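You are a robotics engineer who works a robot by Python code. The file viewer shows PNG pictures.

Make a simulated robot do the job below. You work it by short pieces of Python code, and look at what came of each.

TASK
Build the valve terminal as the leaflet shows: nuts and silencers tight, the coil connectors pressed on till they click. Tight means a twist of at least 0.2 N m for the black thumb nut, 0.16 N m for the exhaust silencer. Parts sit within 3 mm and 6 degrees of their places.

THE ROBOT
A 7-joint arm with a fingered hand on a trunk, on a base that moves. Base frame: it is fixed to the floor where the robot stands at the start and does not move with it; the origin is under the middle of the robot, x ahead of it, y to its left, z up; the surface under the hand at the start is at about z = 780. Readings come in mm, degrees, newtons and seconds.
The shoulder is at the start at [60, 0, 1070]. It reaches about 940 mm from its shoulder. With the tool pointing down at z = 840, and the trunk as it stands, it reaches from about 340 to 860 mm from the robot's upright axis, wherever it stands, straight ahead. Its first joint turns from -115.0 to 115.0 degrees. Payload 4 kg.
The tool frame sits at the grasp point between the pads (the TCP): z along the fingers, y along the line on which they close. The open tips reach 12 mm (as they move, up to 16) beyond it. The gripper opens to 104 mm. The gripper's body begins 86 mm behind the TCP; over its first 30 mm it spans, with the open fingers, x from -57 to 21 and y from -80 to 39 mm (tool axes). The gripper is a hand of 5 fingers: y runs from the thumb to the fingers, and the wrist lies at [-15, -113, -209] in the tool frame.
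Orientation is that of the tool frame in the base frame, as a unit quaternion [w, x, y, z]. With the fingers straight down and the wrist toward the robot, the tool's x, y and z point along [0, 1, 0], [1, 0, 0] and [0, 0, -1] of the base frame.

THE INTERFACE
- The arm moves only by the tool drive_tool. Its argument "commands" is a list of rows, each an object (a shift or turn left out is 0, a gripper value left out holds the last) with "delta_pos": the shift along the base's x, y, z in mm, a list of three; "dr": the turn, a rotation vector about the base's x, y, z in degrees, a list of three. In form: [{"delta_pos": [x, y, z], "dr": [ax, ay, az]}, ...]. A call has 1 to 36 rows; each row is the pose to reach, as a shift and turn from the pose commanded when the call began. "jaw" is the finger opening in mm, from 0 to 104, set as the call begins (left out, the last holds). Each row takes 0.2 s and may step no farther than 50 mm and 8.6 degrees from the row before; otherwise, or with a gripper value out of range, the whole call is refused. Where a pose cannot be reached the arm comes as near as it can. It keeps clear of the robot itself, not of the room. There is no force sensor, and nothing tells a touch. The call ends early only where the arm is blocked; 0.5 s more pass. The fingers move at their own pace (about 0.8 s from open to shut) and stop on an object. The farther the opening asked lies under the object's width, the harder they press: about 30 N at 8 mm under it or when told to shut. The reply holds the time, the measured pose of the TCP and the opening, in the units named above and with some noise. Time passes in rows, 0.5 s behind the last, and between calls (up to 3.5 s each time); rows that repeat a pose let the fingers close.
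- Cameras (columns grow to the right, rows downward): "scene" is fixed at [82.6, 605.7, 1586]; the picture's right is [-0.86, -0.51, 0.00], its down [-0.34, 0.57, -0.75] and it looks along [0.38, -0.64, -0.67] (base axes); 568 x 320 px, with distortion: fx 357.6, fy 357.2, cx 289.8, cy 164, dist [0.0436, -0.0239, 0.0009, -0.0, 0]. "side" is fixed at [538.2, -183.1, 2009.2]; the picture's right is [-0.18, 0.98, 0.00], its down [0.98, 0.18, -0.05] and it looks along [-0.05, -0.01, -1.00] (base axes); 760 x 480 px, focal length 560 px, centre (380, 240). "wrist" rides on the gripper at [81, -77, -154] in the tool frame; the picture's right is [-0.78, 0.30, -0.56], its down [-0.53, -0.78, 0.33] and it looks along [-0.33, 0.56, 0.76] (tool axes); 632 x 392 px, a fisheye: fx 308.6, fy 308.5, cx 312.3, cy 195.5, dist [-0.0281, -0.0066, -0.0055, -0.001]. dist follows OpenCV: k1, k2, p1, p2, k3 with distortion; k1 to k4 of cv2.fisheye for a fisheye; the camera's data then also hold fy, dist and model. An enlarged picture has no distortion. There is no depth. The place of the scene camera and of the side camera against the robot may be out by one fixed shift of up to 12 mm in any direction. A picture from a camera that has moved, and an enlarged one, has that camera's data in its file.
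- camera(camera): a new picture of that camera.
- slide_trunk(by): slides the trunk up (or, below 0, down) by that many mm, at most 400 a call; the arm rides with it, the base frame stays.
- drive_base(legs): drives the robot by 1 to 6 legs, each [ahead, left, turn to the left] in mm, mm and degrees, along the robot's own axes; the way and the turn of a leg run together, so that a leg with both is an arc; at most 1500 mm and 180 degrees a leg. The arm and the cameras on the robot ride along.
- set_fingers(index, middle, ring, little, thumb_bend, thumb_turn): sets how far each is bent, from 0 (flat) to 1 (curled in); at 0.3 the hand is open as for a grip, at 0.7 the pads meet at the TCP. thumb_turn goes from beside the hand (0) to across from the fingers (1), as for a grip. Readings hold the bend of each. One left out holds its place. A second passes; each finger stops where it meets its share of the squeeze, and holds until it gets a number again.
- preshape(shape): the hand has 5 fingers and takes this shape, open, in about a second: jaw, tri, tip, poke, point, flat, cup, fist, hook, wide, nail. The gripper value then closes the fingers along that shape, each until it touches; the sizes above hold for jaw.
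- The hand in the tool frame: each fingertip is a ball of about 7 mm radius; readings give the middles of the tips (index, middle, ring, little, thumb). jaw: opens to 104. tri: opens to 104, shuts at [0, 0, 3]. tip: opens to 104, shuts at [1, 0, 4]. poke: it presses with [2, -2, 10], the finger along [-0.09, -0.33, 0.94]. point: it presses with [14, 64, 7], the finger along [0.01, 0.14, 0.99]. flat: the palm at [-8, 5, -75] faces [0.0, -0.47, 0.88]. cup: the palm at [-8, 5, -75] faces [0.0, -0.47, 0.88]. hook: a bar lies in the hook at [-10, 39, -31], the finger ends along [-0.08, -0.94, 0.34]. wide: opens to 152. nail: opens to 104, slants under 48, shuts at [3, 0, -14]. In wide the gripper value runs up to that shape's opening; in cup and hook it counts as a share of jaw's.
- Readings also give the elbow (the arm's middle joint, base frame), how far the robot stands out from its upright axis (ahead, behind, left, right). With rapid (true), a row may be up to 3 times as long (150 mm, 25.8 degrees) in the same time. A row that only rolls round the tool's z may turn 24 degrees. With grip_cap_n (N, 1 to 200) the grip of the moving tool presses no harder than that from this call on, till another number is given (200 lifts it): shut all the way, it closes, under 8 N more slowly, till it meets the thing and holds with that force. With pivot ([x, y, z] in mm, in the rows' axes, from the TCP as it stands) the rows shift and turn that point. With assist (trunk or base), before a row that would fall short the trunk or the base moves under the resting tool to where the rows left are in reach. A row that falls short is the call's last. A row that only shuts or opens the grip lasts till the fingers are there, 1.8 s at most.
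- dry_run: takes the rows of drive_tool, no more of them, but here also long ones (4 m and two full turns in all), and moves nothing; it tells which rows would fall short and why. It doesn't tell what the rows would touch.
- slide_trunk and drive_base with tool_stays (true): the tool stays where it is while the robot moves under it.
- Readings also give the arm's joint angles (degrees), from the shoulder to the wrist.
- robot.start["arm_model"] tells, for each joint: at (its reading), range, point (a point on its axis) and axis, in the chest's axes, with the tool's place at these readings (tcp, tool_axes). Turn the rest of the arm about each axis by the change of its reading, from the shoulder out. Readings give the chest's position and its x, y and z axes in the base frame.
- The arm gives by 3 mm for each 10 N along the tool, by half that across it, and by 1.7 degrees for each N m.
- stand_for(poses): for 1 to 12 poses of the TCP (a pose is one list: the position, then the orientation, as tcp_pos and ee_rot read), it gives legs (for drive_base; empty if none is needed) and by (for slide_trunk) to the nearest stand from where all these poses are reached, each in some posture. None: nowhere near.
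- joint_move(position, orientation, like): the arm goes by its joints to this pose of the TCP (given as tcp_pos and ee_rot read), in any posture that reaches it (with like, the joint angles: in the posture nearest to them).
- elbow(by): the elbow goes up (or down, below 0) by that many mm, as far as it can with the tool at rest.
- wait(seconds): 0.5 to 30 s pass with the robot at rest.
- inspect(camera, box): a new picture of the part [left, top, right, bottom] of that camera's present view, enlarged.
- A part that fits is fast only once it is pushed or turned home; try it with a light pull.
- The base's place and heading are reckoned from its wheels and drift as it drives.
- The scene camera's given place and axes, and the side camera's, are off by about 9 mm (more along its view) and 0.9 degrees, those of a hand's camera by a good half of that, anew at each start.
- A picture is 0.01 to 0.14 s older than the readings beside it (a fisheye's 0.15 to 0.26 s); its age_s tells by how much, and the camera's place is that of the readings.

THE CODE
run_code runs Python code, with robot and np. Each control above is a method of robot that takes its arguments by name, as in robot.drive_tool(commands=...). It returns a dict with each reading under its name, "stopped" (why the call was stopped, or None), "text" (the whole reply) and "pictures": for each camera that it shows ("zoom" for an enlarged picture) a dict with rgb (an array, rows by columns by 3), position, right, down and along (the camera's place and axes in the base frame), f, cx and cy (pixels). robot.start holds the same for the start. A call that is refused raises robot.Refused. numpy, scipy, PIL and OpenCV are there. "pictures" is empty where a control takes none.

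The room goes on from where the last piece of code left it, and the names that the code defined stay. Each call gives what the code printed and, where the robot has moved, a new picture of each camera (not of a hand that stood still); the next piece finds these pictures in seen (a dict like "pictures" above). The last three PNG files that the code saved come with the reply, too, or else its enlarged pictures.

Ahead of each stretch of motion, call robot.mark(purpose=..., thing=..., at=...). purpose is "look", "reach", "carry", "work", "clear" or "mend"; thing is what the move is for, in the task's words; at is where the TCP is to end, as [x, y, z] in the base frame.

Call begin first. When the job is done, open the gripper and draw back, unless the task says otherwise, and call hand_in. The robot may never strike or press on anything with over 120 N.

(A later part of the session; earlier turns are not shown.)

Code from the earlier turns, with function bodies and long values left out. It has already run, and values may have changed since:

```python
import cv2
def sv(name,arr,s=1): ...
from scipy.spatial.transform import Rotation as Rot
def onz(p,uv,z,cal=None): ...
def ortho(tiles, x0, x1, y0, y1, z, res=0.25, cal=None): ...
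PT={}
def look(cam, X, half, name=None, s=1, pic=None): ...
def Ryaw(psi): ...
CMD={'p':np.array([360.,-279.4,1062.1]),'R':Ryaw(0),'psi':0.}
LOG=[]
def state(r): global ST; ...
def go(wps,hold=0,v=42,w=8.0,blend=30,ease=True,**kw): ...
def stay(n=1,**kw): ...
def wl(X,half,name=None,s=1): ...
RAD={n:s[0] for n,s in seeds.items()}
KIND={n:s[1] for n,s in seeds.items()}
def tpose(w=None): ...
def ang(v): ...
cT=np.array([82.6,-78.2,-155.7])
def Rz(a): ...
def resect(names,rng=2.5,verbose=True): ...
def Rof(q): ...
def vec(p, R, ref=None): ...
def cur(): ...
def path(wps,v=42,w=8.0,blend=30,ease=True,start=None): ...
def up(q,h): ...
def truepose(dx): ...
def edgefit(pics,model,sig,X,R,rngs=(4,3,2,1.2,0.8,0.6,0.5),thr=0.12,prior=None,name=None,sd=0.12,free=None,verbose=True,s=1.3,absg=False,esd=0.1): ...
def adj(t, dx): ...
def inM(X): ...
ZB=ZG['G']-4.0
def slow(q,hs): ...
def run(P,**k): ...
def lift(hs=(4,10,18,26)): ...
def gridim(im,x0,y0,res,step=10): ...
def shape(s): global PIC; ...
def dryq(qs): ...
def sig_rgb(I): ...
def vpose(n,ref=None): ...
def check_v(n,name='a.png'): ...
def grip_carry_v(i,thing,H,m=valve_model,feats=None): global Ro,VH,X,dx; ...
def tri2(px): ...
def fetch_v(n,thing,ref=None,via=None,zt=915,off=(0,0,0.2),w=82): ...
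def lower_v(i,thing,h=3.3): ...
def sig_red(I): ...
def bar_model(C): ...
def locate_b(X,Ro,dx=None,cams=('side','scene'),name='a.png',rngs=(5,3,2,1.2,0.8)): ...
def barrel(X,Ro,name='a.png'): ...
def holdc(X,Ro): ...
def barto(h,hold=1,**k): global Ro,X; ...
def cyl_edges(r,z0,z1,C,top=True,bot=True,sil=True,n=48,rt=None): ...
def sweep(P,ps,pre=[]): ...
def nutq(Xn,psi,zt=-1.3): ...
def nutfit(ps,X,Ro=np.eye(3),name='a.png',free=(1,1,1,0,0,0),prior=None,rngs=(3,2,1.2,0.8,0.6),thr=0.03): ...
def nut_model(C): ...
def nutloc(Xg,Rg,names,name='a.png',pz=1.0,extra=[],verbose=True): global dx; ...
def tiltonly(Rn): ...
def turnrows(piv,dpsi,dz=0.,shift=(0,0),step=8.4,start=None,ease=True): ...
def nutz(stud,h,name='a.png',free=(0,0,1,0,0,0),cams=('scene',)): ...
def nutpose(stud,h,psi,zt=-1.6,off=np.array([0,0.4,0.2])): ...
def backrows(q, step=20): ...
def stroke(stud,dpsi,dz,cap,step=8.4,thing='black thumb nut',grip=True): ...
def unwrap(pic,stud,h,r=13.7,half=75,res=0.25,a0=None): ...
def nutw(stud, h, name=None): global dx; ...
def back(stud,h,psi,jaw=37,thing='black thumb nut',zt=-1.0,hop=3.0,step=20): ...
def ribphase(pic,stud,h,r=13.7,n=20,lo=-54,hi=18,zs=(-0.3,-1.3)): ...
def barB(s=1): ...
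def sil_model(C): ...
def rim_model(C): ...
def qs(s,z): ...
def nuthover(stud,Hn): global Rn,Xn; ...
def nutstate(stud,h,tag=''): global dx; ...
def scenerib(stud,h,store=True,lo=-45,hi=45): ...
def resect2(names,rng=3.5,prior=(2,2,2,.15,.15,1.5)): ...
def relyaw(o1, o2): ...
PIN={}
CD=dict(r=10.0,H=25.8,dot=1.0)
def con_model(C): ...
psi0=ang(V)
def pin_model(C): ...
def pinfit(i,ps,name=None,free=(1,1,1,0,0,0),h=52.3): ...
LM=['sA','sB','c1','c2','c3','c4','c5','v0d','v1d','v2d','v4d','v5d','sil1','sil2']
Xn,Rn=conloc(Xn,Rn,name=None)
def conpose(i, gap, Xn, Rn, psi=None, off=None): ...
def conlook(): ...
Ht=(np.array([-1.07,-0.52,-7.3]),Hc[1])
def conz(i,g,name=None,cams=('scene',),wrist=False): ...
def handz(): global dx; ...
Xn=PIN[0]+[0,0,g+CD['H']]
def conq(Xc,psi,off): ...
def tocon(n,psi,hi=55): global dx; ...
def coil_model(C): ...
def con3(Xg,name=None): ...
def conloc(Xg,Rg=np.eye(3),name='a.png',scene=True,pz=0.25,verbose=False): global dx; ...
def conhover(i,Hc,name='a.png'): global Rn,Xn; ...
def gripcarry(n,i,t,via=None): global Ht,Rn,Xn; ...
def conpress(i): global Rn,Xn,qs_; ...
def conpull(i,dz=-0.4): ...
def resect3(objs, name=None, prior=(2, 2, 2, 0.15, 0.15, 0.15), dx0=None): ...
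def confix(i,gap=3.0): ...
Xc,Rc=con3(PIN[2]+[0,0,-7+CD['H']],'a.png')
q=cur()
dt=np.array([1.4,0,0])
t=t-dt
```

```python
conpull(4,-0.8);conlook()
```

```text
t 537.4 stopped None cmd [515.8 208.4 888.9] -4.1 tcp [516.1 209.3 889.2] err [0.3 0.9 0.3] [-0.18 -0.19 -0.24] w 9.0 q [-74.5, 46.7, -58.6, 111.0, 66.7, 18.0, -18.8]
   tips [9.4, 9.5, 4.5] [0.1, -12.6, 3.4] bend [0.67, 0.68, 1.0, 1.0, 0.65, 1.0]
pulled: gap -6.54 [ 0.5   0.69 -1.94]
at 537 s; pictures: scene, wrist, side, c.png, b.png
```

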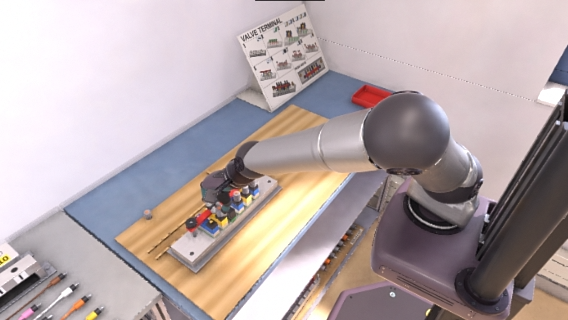

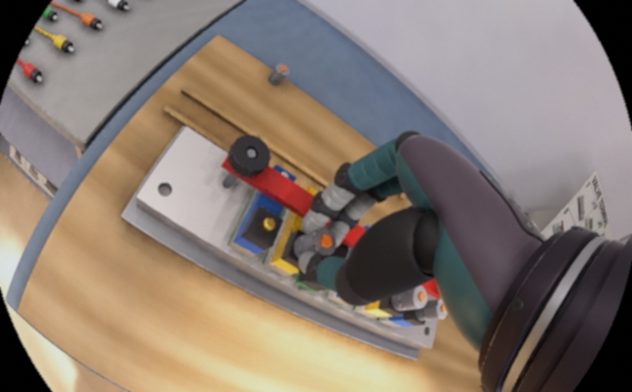

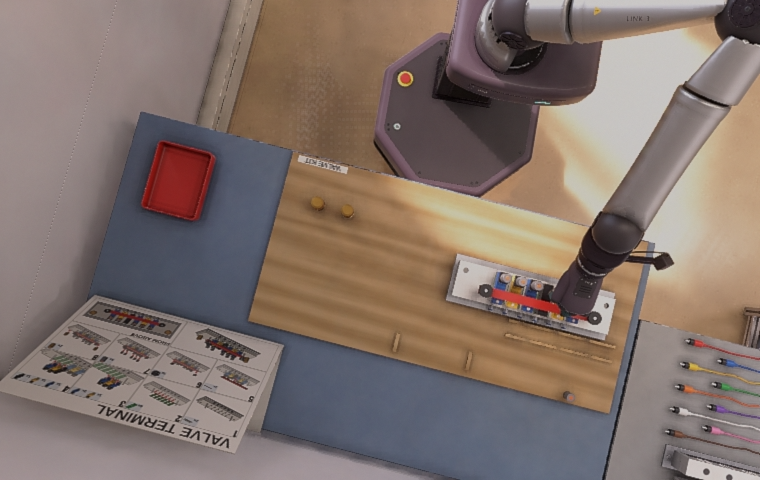

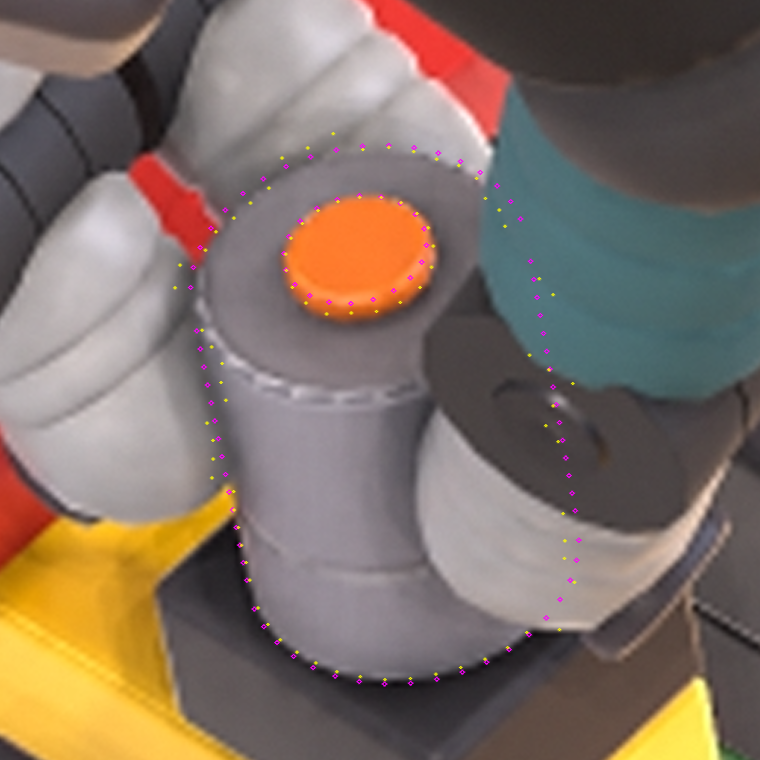

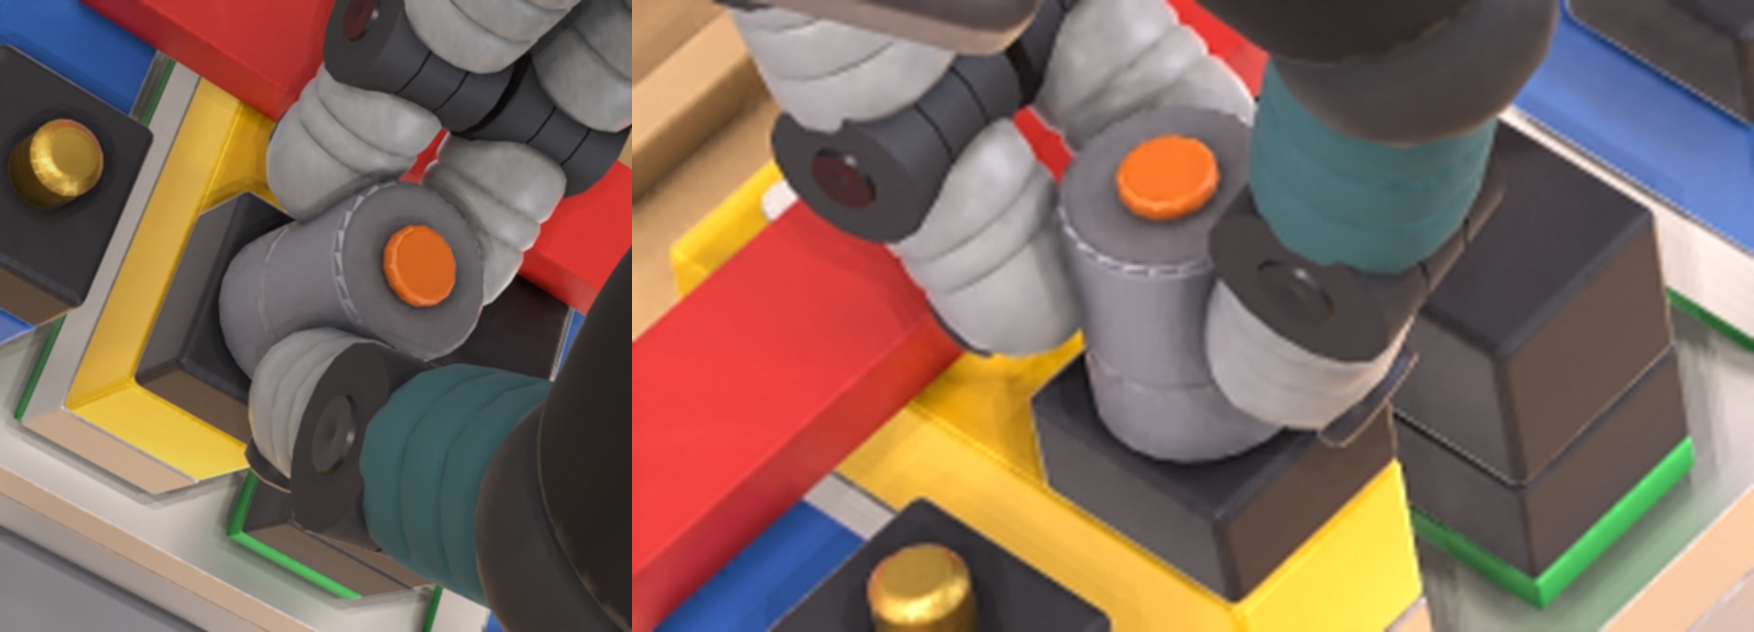

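```python
t=tocon('c5',psi0,hi=60)
for i in(0,1,2,4):
    Xc,Rc=con3(PIN[i]+[0,0,-7+CD['H']],'a.png' if i==4 else None);print(i,(Xc-Rc[:,2]*CD['H']-PIN[i]).round(2),np.degrees(Rc[:2,2]).round(1))
    PT['k%d'%i]=Xc+[0,0,0.1];RAD['k%d'%i]=RAD['c1'];KIND['k%d'%i]=KIND['c1']
```

```text
t 541.5 stopped None cmd [728.5 272.7 805.2] -4.4 tcp [727.1 274.4 807.2] err [-1.4  1.7  2. ] [ 0.09  0.24 -0.05] w 32.6 q [-50.5, 80.7, -61.3, 57.1, 61.5, 35.1, 6.8]
   tips [9.2, 23.0, 4.0] [0.1, -25.5, 3.5] bend [0.58, 0.57, 0.95, 0.96, 0.58, 1.0]
resect ['c5'] true-reported [-0.34  0.9  -0.69 -0.   -0.    0.  ] rms 0.002
true-cmd [ 0.28  0.34 -0.15] top in tool [ 0.05  0.4  -6.86] elbow [280.3, 266.3, 1127.4]
0 [ -0.06   1.25 -12.26] [-0.1 -0.6]
1 [ -0.21   1.45 -13.71] [-0.  -0.8]
2 [ -0.24   3.28 -18.04] [-0.1 -0.8]
4 [ 0.07  0.09 -7.06] [-0.1 -0.9]
at 542 s; pictures: scene, wrist, side, b.png, a.png
```

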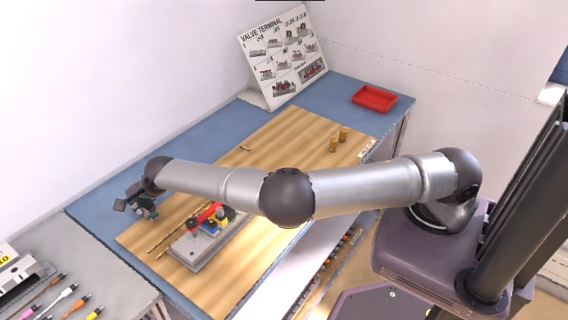

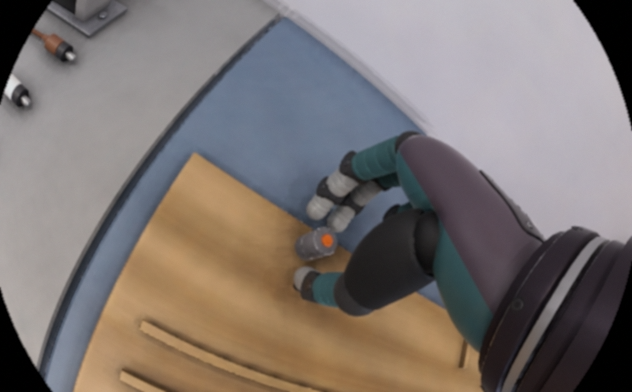

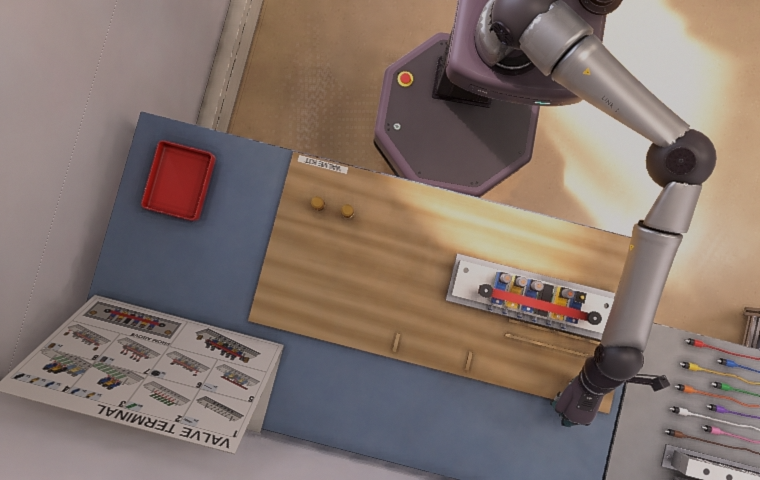

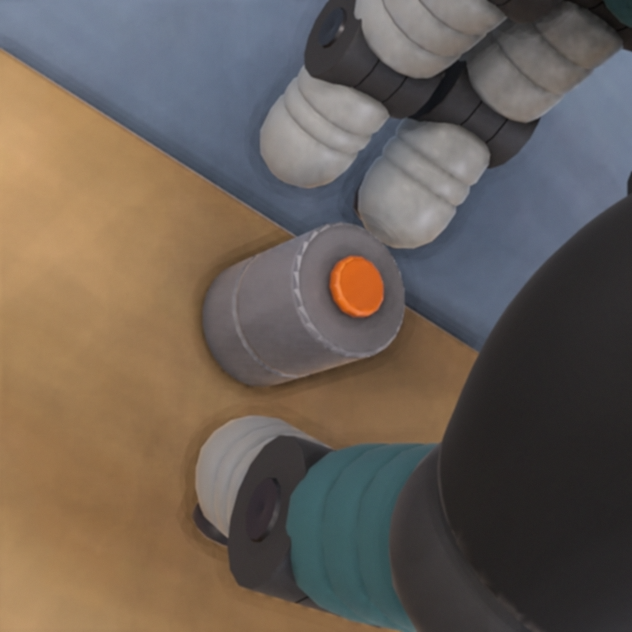

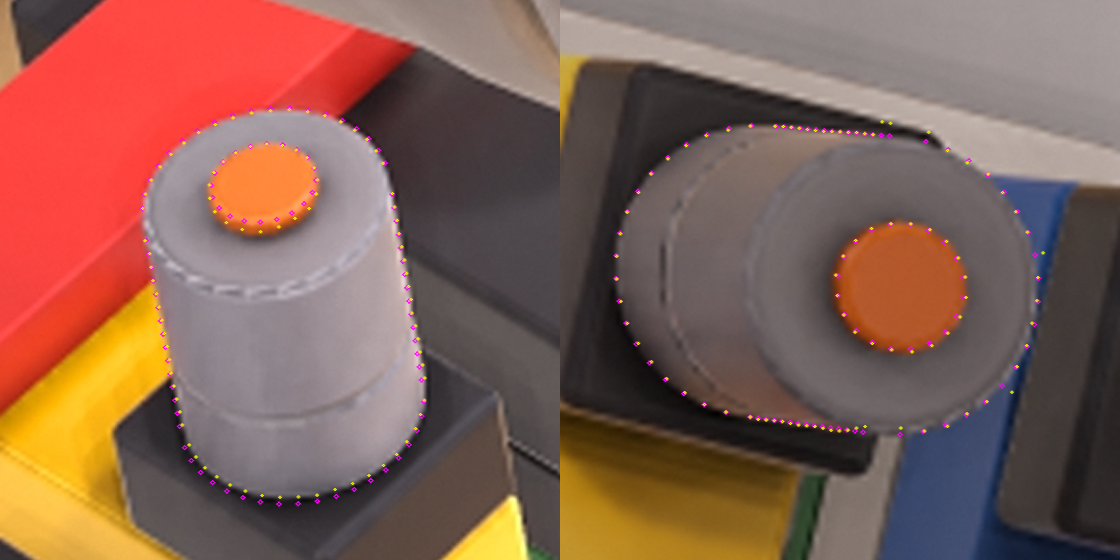

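```python
for i in(0,1,2,4): PT['k%d'%i]=PIN[i]+[0,-0.2,-7.0+CD['H']]
LM+=['k0','k1','k2','k4','tB']
def gripcarry5():
    global Xn,Rn,Ht
    robot.mark(purpose='reach',thing='coil connector',at=[float(v) for v in CMD['p']])
    stay(1,jaw=10,grip_cap_n=20);print(ST['fingertips'])
    p,R=tpose();w=wl(p+R@t-[0,0,11],24)
    Xn,Rn=edgefit([w],con_model,sig_rgb,p+R@t,np.eye(3),rngs=(3,2,1.2,0.8,0.6),thr=0.03,free=(1,1,1,1,1,0),prior=np.array([2,2,.25,30,30,30]),esd=0.08)
    Rn=tiltonly(Rn);print((Xn-p)@R,np.degrees(Rn[:2,2]));return p,R
p,R=gripcarry5();LM.remove('c5');dx=np.zeros(6)
if ST['gripper_width']>7 and np.abs(Rn[:2,2]).max()<0.15:
    q,Ht=conpose(5,4.5,Xn,Rn,psi=psi0,off=np.array([0.5,0.9,0.2]))
    robot.mark(purpose='carry',thing='coil connector',at=[float(v) for v in q[:3]])
    P,e=lift((3,9,20,36));m=e*0.8+q*0.2;m[2]=q[2]+22
    P+=path([m,up(q,26),q],start=e,v=34,blend=35);run(P+[P[-1]]);print(ST['fingertips'])
    conhover(5,Ht);conlook()
```

```text
t 543.2 stopped None cmd [728.5 272.7 805.2] -4.4 tcp [727.1 274.4 807.2] err [-1.4  1.7  2. ] [ 0.17  0.16 -0.05] w 11.9 q [-50.5, 80.7, -61.3, 57.1, 61.5, 35.1, 6.7]
   tips [8.9, 11.5, 4.4] [-0.6, -12.7, 2.0] bend [0.67, 0.66, 1.0, 1.0, 0.65, 1.0]
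[[8.9, 11.5, 4.4], [-9.0, 12.2, 3.7], [-25.0, -7.1, -62.4], [-35.9, -6.7, -67.4], [-0.6, -12.7, 2.0]]
fit [('wrist', 73, 86, 0.071)] e [0.1] sd [0.16 0.18 0.25 0.37 0.42]
[-0.49009514  1.72335409 -6.90887632] [-0.07473661  3.69441545]
t 546.9 stopped None cmd [515.9 241.2 898.9] -4.4 tcp [515.4 241.7 900.6] err [-0.5  0.5  1.7] [ 0.11  0.14 -0.13] w 8.8 q [-78.8, 48.6, -61.8, 108.7, 65.8, 21.0, -12.8]
   tips [8.9, 11.5, 4.4] [-0.2, -12.9, 3.5] bend [0.65, 0.66, 0.95, 0.96, 0.67, 1.0]
[[8.9, 11.5, 4.4], [-9.0, 12.2, 3.7], [-23.9, -6.5, -55.8], [-35.5, -9.4, -61.9], [-0.2, -12.9, 3.5]]
resect ['sA', 'sB', 'tB'] true-reported [-0.09  0.54  1.08  0.05 -0.05 -0.05] rms 0.017
true-cmd [0.69 0.54 1.29] top in tool [-2.11  1.41 -6.99] tilt [ 1.4 -0.3]
bottom - pin [-0.88 -1.84  5.58]
at 547 s; pictures: scene, wrist, side, a.png, b.png
```

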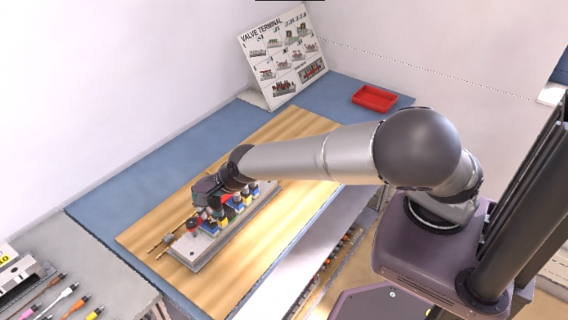

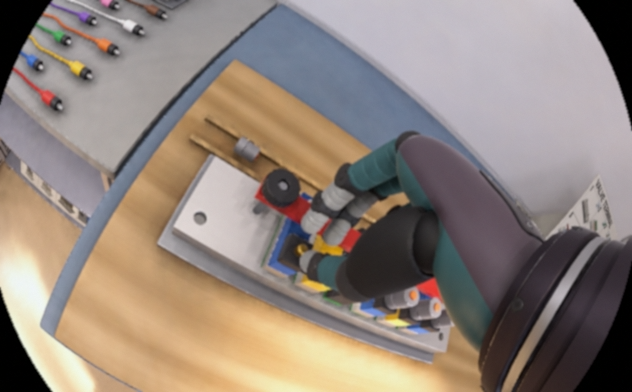

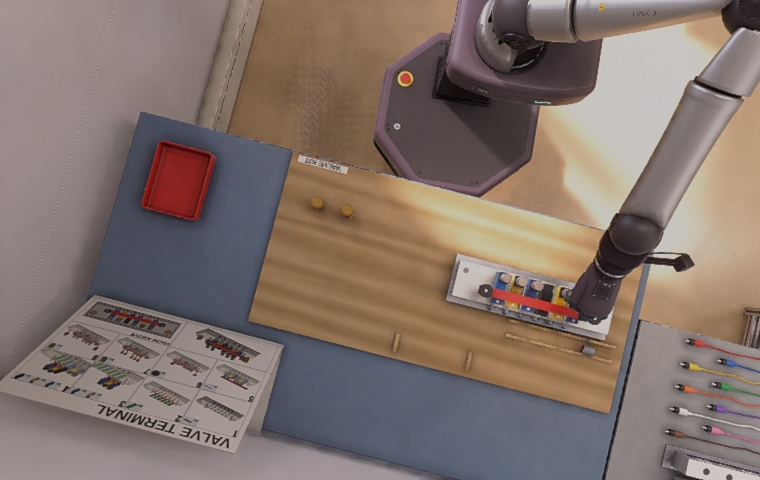

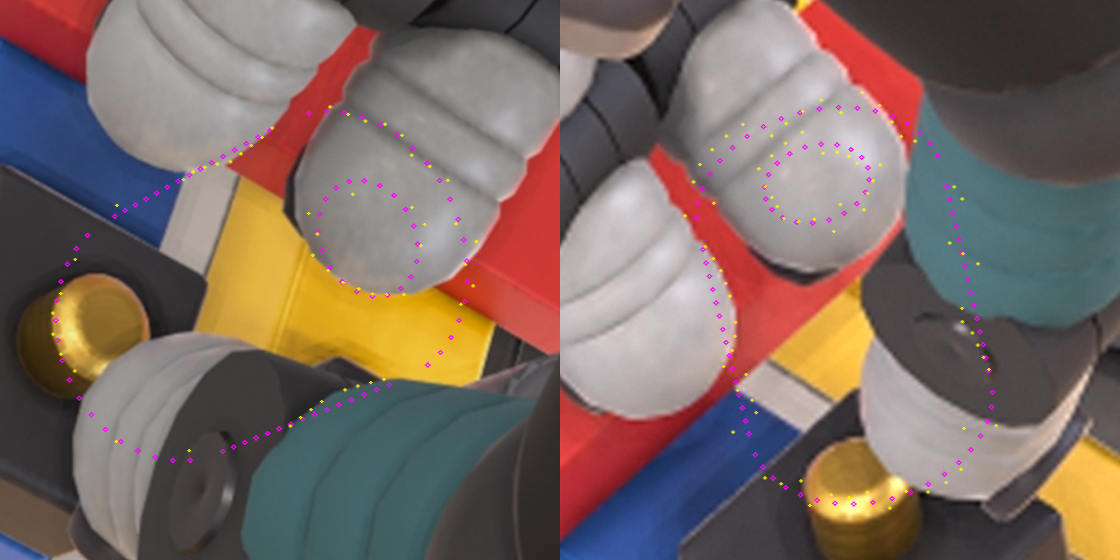

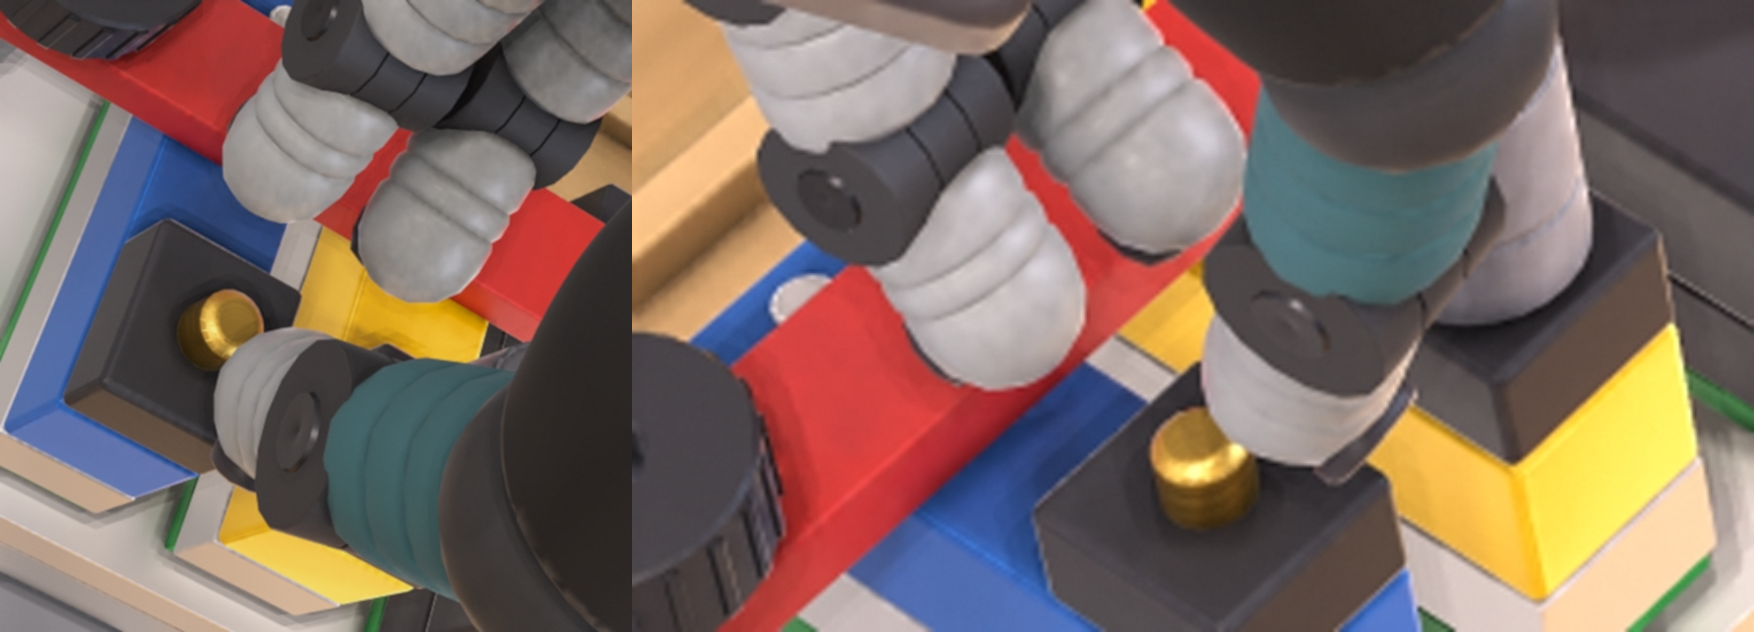

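```python
ps=dict(robot.start['pictures']['side'],cam='side');Xg=onz(ps,(589,350),796);print(Xg,inM(Xg))
a=look('side',Xg,35);b=look('scene',Xg,35);w=wl(Xg,35)
sv('drop1.png',np.hstack([cv2.resize(a['rgb'],(950,600)),cv2.resize(b['rgb'],(1065,600))]));sv('drop2.png',w['rgb'])
```

```text
[625.25031093 301.26735901 796.        ] [147.63102863  79.36870168 -26.42375974]
at 547 s; pictures: drop2.png
```

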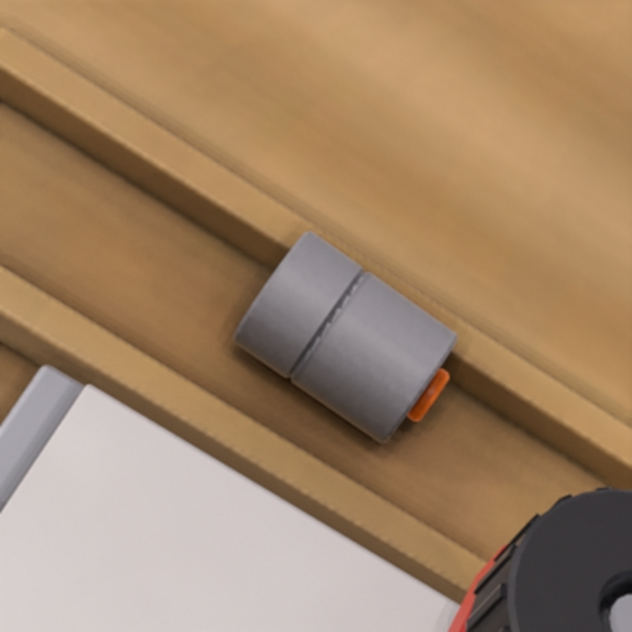

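View /workdir/runs/start0/drop1.png

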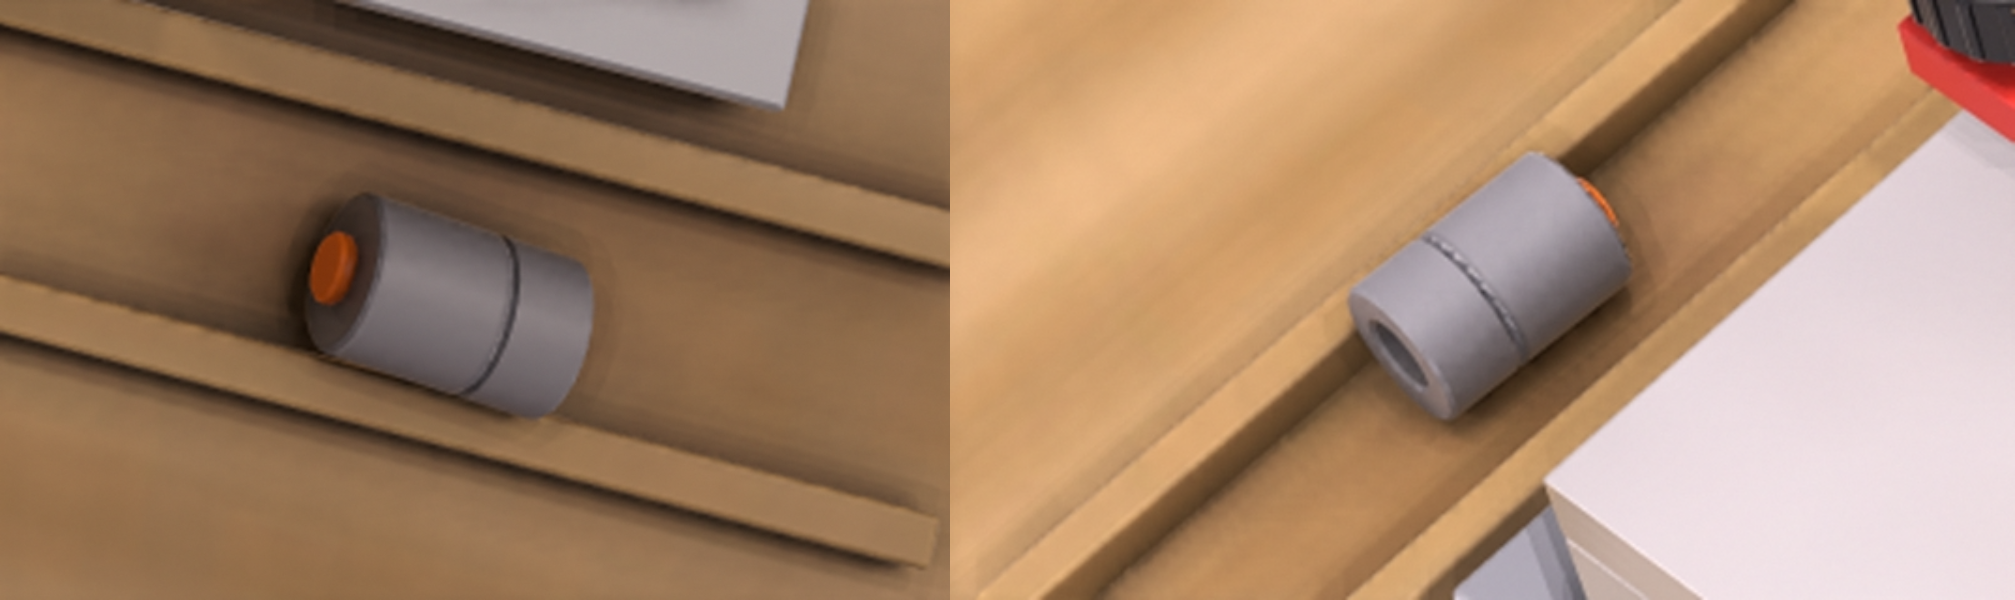

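```python
def lie_model(C):
    # connector seen from the side: origin at the dot's top, z toward the top
    P=[];T=[];N=[];ph=np.arctan2(C[1],C[0]);r=9.0
    for s in(-1,1):
        e=np.array([np.cos(ph+s*np.pi/2),np.sin(ph+s*np.pi/2),0])
        for z in np.arange(-24.5,-2.5,1.0): P.append(r*e+[0,0,z]);T.append(np.array([0,0,1.]));N.append(e)
    for z,s in((-1.9,1),(-25.4,-1)):
        seen_face=(C[2]-z)*s>0
        for t in np.linspace(-1.3,1.3,14):
            e=np.array([np.cos(ph+t+np.pi*seen_face),np.sin(ph+t+np.pi*seen_face),0])
            if s>0 and abs(t)<0.55 and abs(C[2]-z)<0.25*np.linalg.norm(C): continue
            P.append(8.9*e+[0,0,z]);T.append(np.array([-e[1],e[0],0]));N.append(np.array([0,0,s*1.]))
    return np.array(P),np.array(T),np.array(N)
def liefit(Xm,hd,ps,name='a.png',free=(1,1,1,0,0,1)):
    R0=Rz(hd)@Rot.from_euler('y',90,degrees=True).as_matrix()
    X_,R_=edgefit(ps,lie_model,sig_rgb,Xm+R0[:,2]*13.7,R0,rngs=(3,2,1.2,0.8,0.6),thr=0.02,free=free,name=name,esd=0.1)
    print('mid',(X_-R_[:,2]*13.7).round(2),'heading of top',round(ang(R_[:,2]),1));return X_-R_[:,2]*13.7,ang(R_[:,2])
Xm=onz(a,(450*a['rgb'].shape[1]/950,305*a['rgb'].shape[0]/600),ZB+9)
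Xm,hd=liefit(Xm,-97,[a,b,adj(w,dx)]);print(Xm[2]-ZB)
tiles=[look('side',[x_,y_,ZB],75) for x_ in(620,730) for y_ in(40,160,280)]
im=ortho(tiles,560,790,-20,380,ZB+6,res=0.33);sv('b.png',gridim(im,560,-20,0.33,step=20))
```

```text
fit [('side', 72, 72, 0.082), ('scene', 66, 66, 0.025), ('wrist', 66, 66, 0.014)] e [-0.03 -0.03  0.04] sd [0.08 0.06 0.08 0.27]
mid [626.4  299.04 795.39] heading of top -98.1
9.254284267486128
at 547 s; pictures: a.png, b.png
```

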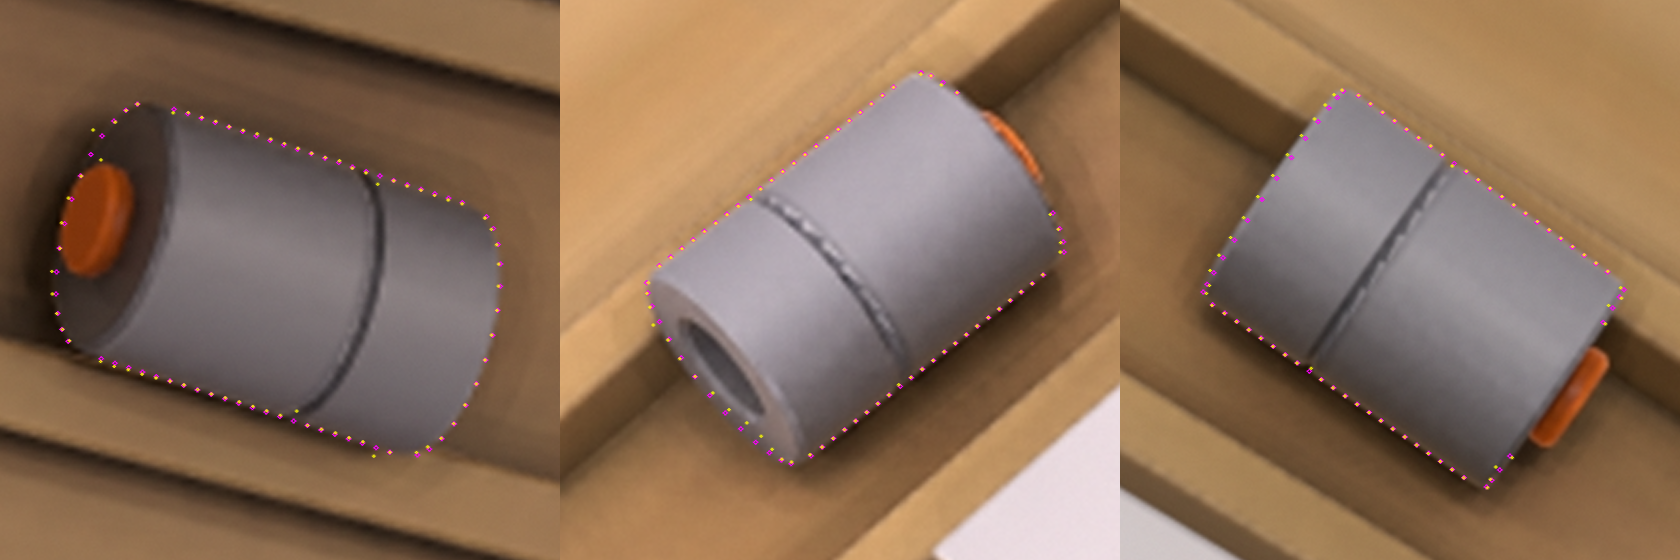

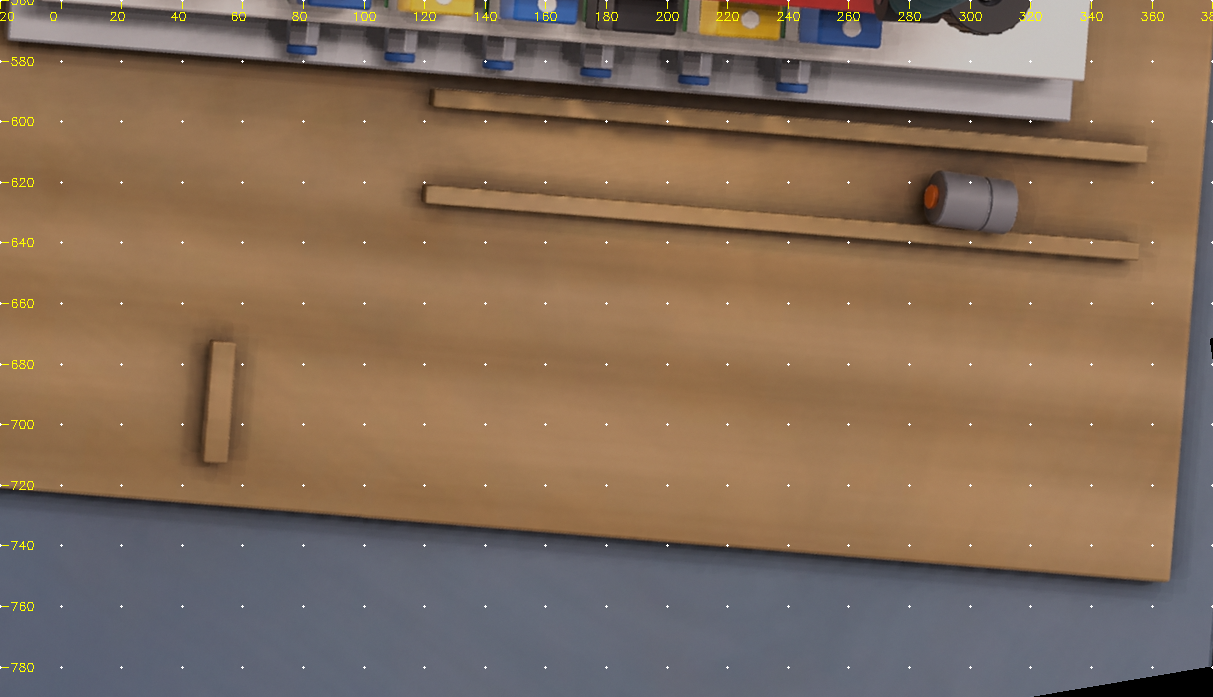

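```python
import inspect as _insp
sv('a.png',look('scene',np.array([600,240,800.]),200)['rgb'])
sv('b.png',look('side',np.array([600,200,800.]),220)['rgb'])
sv('c.png',look('side',Xm,45)['rgb'])
```

```text
at 547 s; pictures: a.png, b.png, c.png
```

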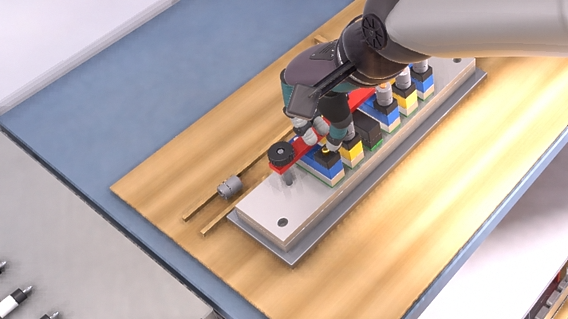

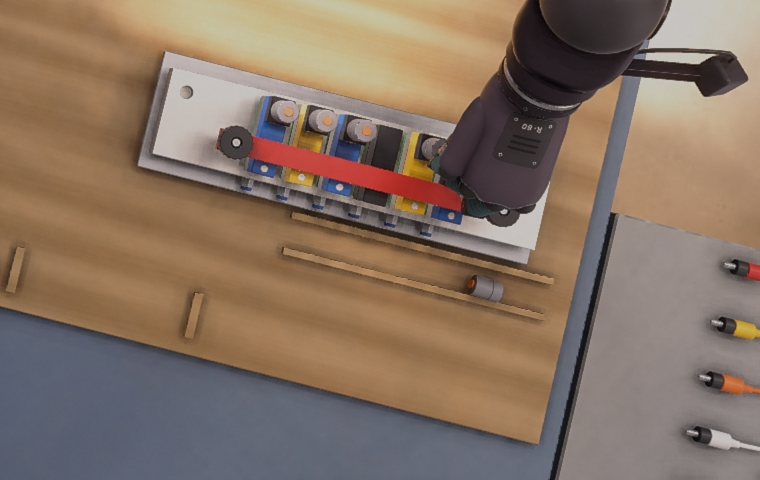

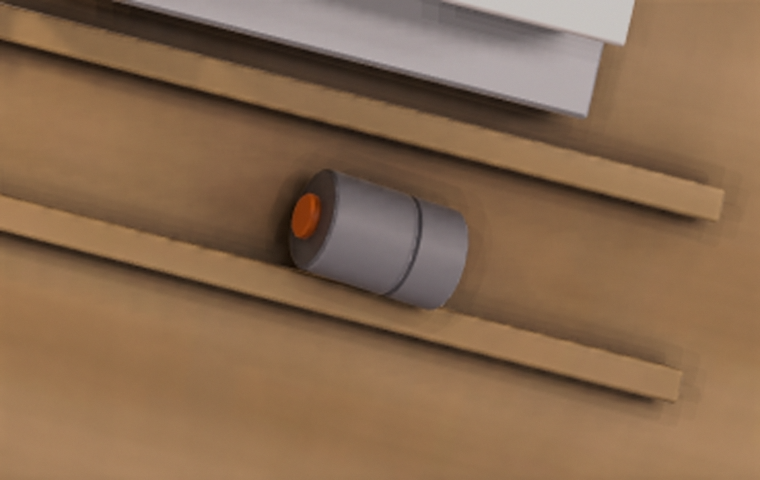

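```python
Xm,hd=liefit(Xm,hd,[look('scene',Xm,22),look('side',Xm,22)])
XL=np.array([702,200,795.2])
def leanq(X,psi,lean):
    # lean>0: wrist toward the tool's +x (camera side)
    R0=Ryaw(psi);R=Rot.from_rotvec(R0[:,1]*np.radians(-lean)).as_matrix()@R0
    return vec(np.array(X,float),R,ref=psi)
for l in(-35,52):
    q=leanq(XL,-6,l);print(q.round(1),'camera',(q[:3]+Rof(q)@cT).round(),'wrist',(q[:3]+Rof(q)@[-15,-113,-209]).round())
_=dryq([[560,255,935,20],[626,299,870,82],[626,299,800,82],[626,299,830,82],[702,200,800,82],[702,200,850,60],leanq(XL+[0,0,40],-6,-35),leanq(XL,-6,-35),leanq(XL+[0,0,30],-6,0),leanq(XL+[0,0,20],-6,30),leanq(XL+[0,0,8],-6,53)])
for e in LOG[::-1]:
    if e[1].get('shape') in('tip','nail'): print(e[1]['shape'],e[1]['gripper_width'],e[1]['fingertips']);break
print(robot.start['text'][:1500])
```

```text
fit [('scene', 66, 66, 0.024), ('side', 72, 72, 0.079)] e [-0.03 -0.02] sd [0.1  0.07 0.1  0.35]
mid [626.34 298.96 795.47] heading of top -98.2
[702.  200.  795.2  -6.   34.8  -3.7] camera [622. 187. 970.] wrist [576.  80. 958.]
[702.  200.  795.2  -6.  -51.7   5.4] camera [642. 381. 826.] wrist [606. 366. 936.]
every row is in reach

tip 80.6 [[-0.3, 47.1, 3.7], [-8.6, -4.2, -48.3], [-25.3, -7.3, -54.5], [-35.6, -8.0, -62.7], [-0.1, -47.8, 2.8]]
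time_s: 0.0
tcp_pos: [360.0, -279.4, 1062.1]
ee_rot: [0.0, 0.707, 0.707, 0.0]
gripper_width: 103.6
shape: jaw
bend: [0.3, 0.3, 0.3, 0.3, 0.3, 0.97]
fingertips: [[6.2, 57.7, 2.2], [-10.7, 60.0, 3.9], [-27.1, 59.7, -0.2], [-43.7, 56.9, -19.5], [-0.6, -59.2, 2.2]]
joint angles: [55.4, 4.9, -2.3, 109.8, 40.9, 51.3, -80.0]
elbow: [77.0, -27.6, 1418.1]
trunk travel left (down, up): [-650.0, 340.0]
robot x, y, heading: [3.2, -2.4, -0.0]
stands out: [437.0, 276.0, 276.0, 344.0]
chest position: [0.5, 0.1, 1069.7]
chest axes: [[1.0, 0.0, -0.0005], [0.0, 1.0, 0.0001], [0.0005, -0.0001, 1.0]]
at 547 s; pictures: scene, wrist, side, a.png
```

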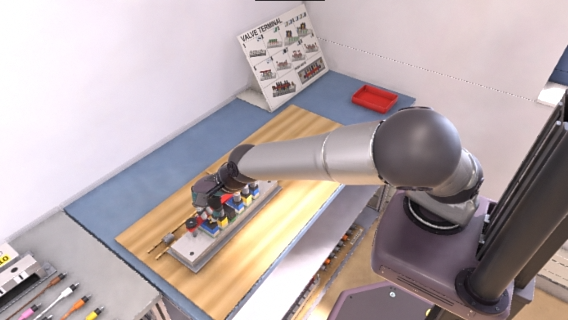

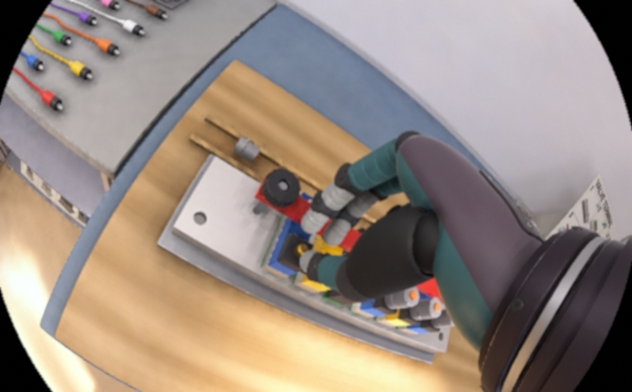

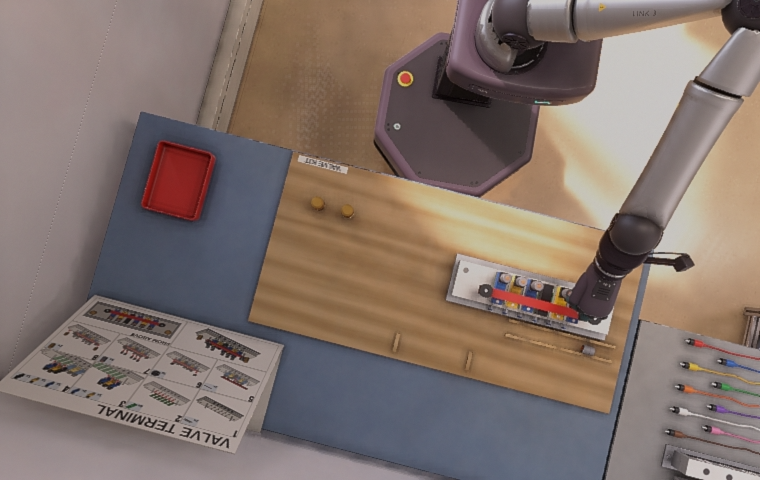

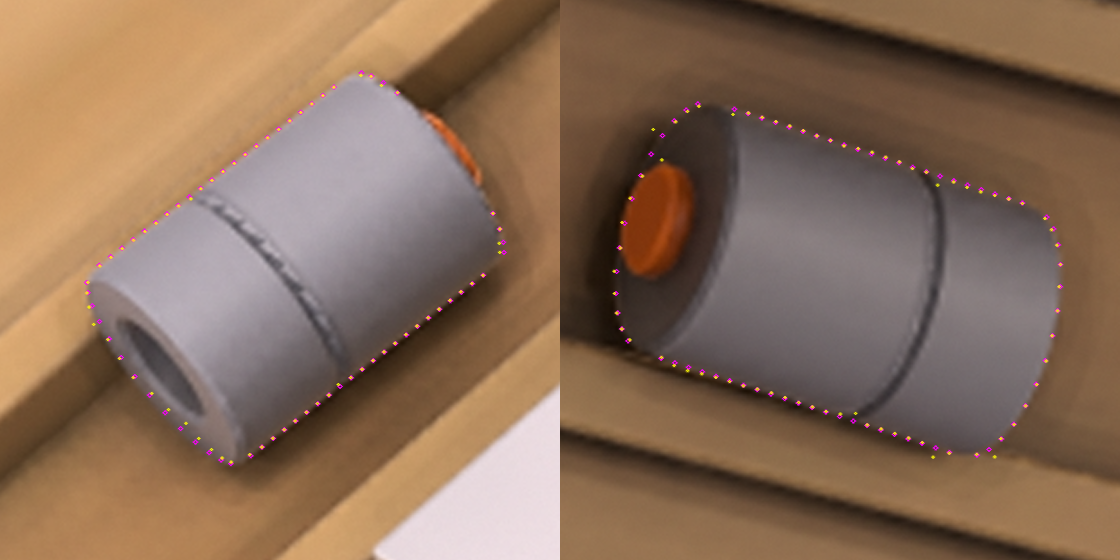

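```python
tdir=np.array([np.cos(np.radians(hd)),np.sin(np.radians(hd)),0]);psiE=hd+180
G=Xm+2.0*tdir;G[2]=799.5
c=cur();robot.mark(purpose='mend',thing='coil connector (fallen between the rails)',at=[float(v) for v in G])
P,e=lift((4,12,24))
P+=path([[525,246,935,6],[605,288,930,66],[G[0],G[1],890,psiE]],start=e,blend=30)
run(P)
shape('tip')
go([[G[0],G[1],820,psiE]],hold=1,v=25,jaw=42,grip_cap_n=10)
print(ST['fingertips'])
dx=resect(LM,rng=3.5);p,R=truepose(dx);print('true-cmd',(p-CMD['p']).round(2),'mid in tool',((Xm-p)@R).round(2))
wl(Xm,45,'b.png');sv('a.png',look('scene',Xm+[0,0,15],45)['rgb'])
```

```text
t 551.1 stopped None cmd [626. 297. 890.] 81.8 tcp [627.4 297.3 891.6] err [1.4 0.3 1.6] [-0.22  0.13 -0.13] w 8.8 q [-30.9, 57.2, -25.0, 64.1, 65.2, 60.9, -96.1]
   tips [8.9, 11.5, 4.4] [-0.2, -12.9, 3.5] bend [0.65, 0.66, 0.95, 0.96, 0.67, 1.0]
t 552.0 stopped None cmd [626. 297. 890.] 81.8 tcp [627.1 297.8 891.6] err [1.1 0.8 1.6] [-0.22  0.13 -0.13] w 96.3 q [-30.9, 57.1, -25.0, 64.1, 65.2, 60.8, -96.1]
   tips [0.7, 57.3, 3.1] [1.2, -58.1, 1.4] bend [0.3, 0.91, 0.95, 0.96, 0.35, 0.98]
[[0.7, 57.3, 3.1], [-8.4, -4.3, -44.0], [-23.9, -6.5, -55.8], [-35.5, -9.4, -61.9], [1.2, -58.1, 1.4]]
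t 554.0 stopped None cmd [626. 297. 820.] 81.8 tcp [625.7 298.7 820.4] err [-0.3  1.7  0.4] [-0.22  0.13 -0.13] w 42.5 q [-29.6, 63.6, -22.3, 64.1, 68.8, 56.0, -101.9]
   tips [0.1, 28.3, 4.1] [-0.3, -29.3, 3.1] bend [0.53, 0.93, 0.95, 0.96, 0.53, 1.0]
[[0.1, 28.3, 4.1], [-9.6, -4.4, -47.1], [-24.4, -6.9, -55.6], [-36.3, -8.7, -62.3], [-0.3, -29.3, 3.1]]
resect ['sB', 'v5d', 'k4', 'tB'] true-reported [-1.47 -1.97  0.62  0.05  0.03 -0.01] rms 0.009
true-cmd [-0.93  1.27  1.01] mid in tool [-1.24  0.93 25.54]
at 554 s; pictures: scene, wrist, side, b.png, a.png
```

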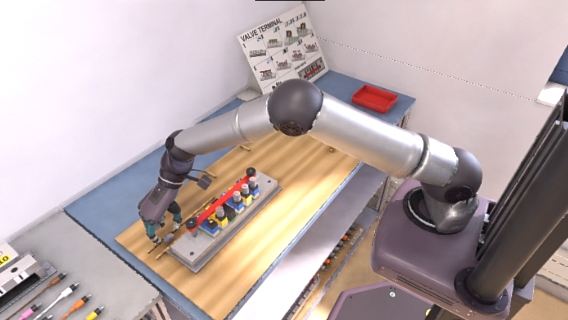

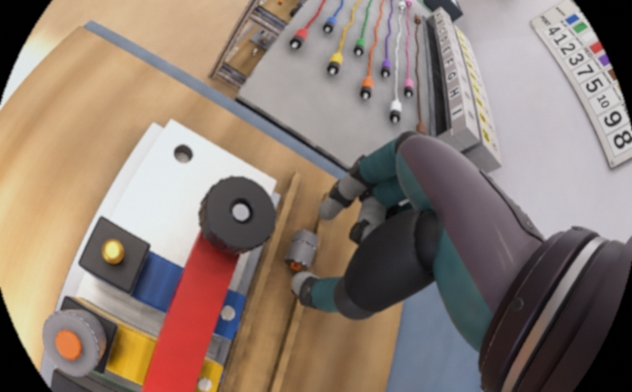

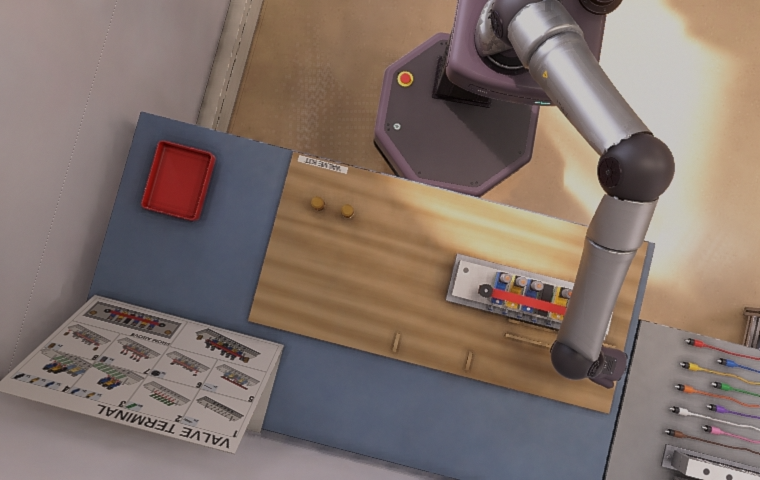

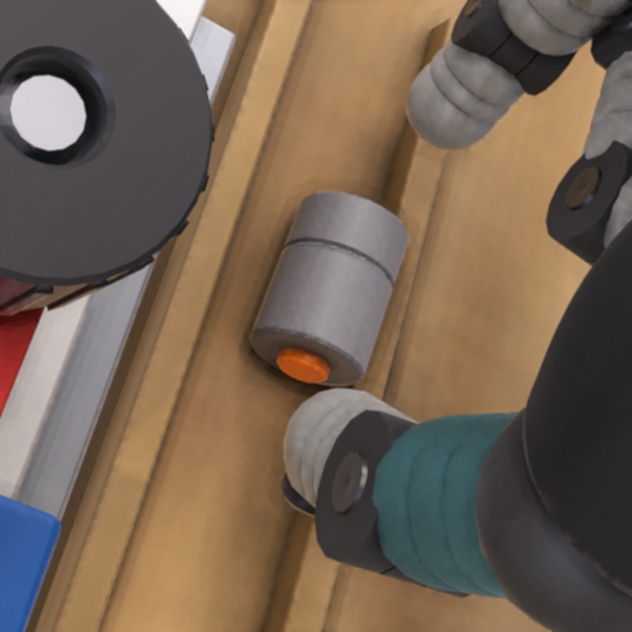

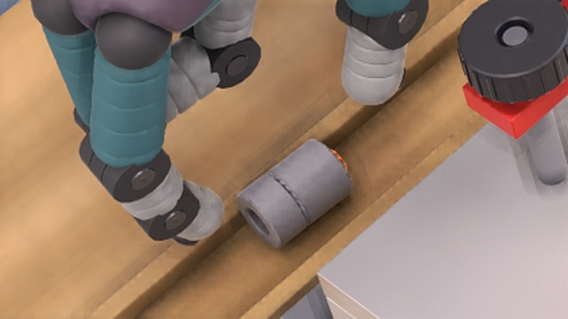

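```python
offE=p-CMD['p'];psiE=83.0;R_=Ryaw(psiE)
q=np.array([*(Xm-R_@[-0.2,1.6,4.0]-offE),psiE,0,0]);print(q)
robot.mark(purpose='mend',thing='coil connector (fallen between the rails)',at=[float(v) for v in q[:3]])
m=up(q,12)
go([m,q],hold=1,v=10,blend=6,jaw=37)
stay(1,jaw=15,grip_cap_n=9);print(ST['fingertips'])
dx=resect(LM,rng=3.5);p,R=truepose(dx);print('true-cmd',(p-CMD['p']).round(2),'mid in tool',((Xm-p)@R).round(2))
wl(Xm,35,'b.png');sv('a.png',look('scene',Xm+[0,0,8],30)['rgb'])
```

```text
[626.87383807 296.12338523 798.45547937  83.           0.           0.        ]
t 555.4 stopped None cmd [626.9 296.1 798.5] 83.0 tcp [627.3 297.  800.7] err [0.4 0.9 2.2] [-0.21  0.24 -0.34] w 37.1 q [-29.2, 66.3, -22.3, 62.8, 70.0, 56.1, -104.0]
   tips [0.7, 25.2, 4.5] [-0.3, -25.5, 2.6] bend [0.55, 0.93, 0.95, 0.96, 0.55, 1.0]
t 556.7 stopped None cmd [626.9 296.1 798.5] 83.0 tcp [626.3 296.5 799.8] err [-0.6  0.4  1.3] [-0.21  0.24 -0.34] w 24.8 q [-29.2, 66.3, -22.3, 62.7, 70.1, 56.0, -104.0]
   tips [1.2, 17.5, 3.2] [-0.9, -17.5, 1.7] bend [0.63, 0.98, 1.0, 1.0, 0.61, 1.0]
[[1.2, 17.5, 3.2], [-9.4, -4.4, -54.7], [-24.8, -6.5, -62.8], [-37.0, -6.3, -68.0], [-0.9, -17.5, 1.7]]
resect ['sB', 'v5d', 'tB'] true-reported [-2.09 -2.11 -1.37  0.01  0.06  0.03] rms 0.018
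true-cmd [-0.42  0.94 -0.37] mid in tool [0.35 1.87 2.61]
at 557 s; pictures: scene, wrist, side, b.png, a.png
```

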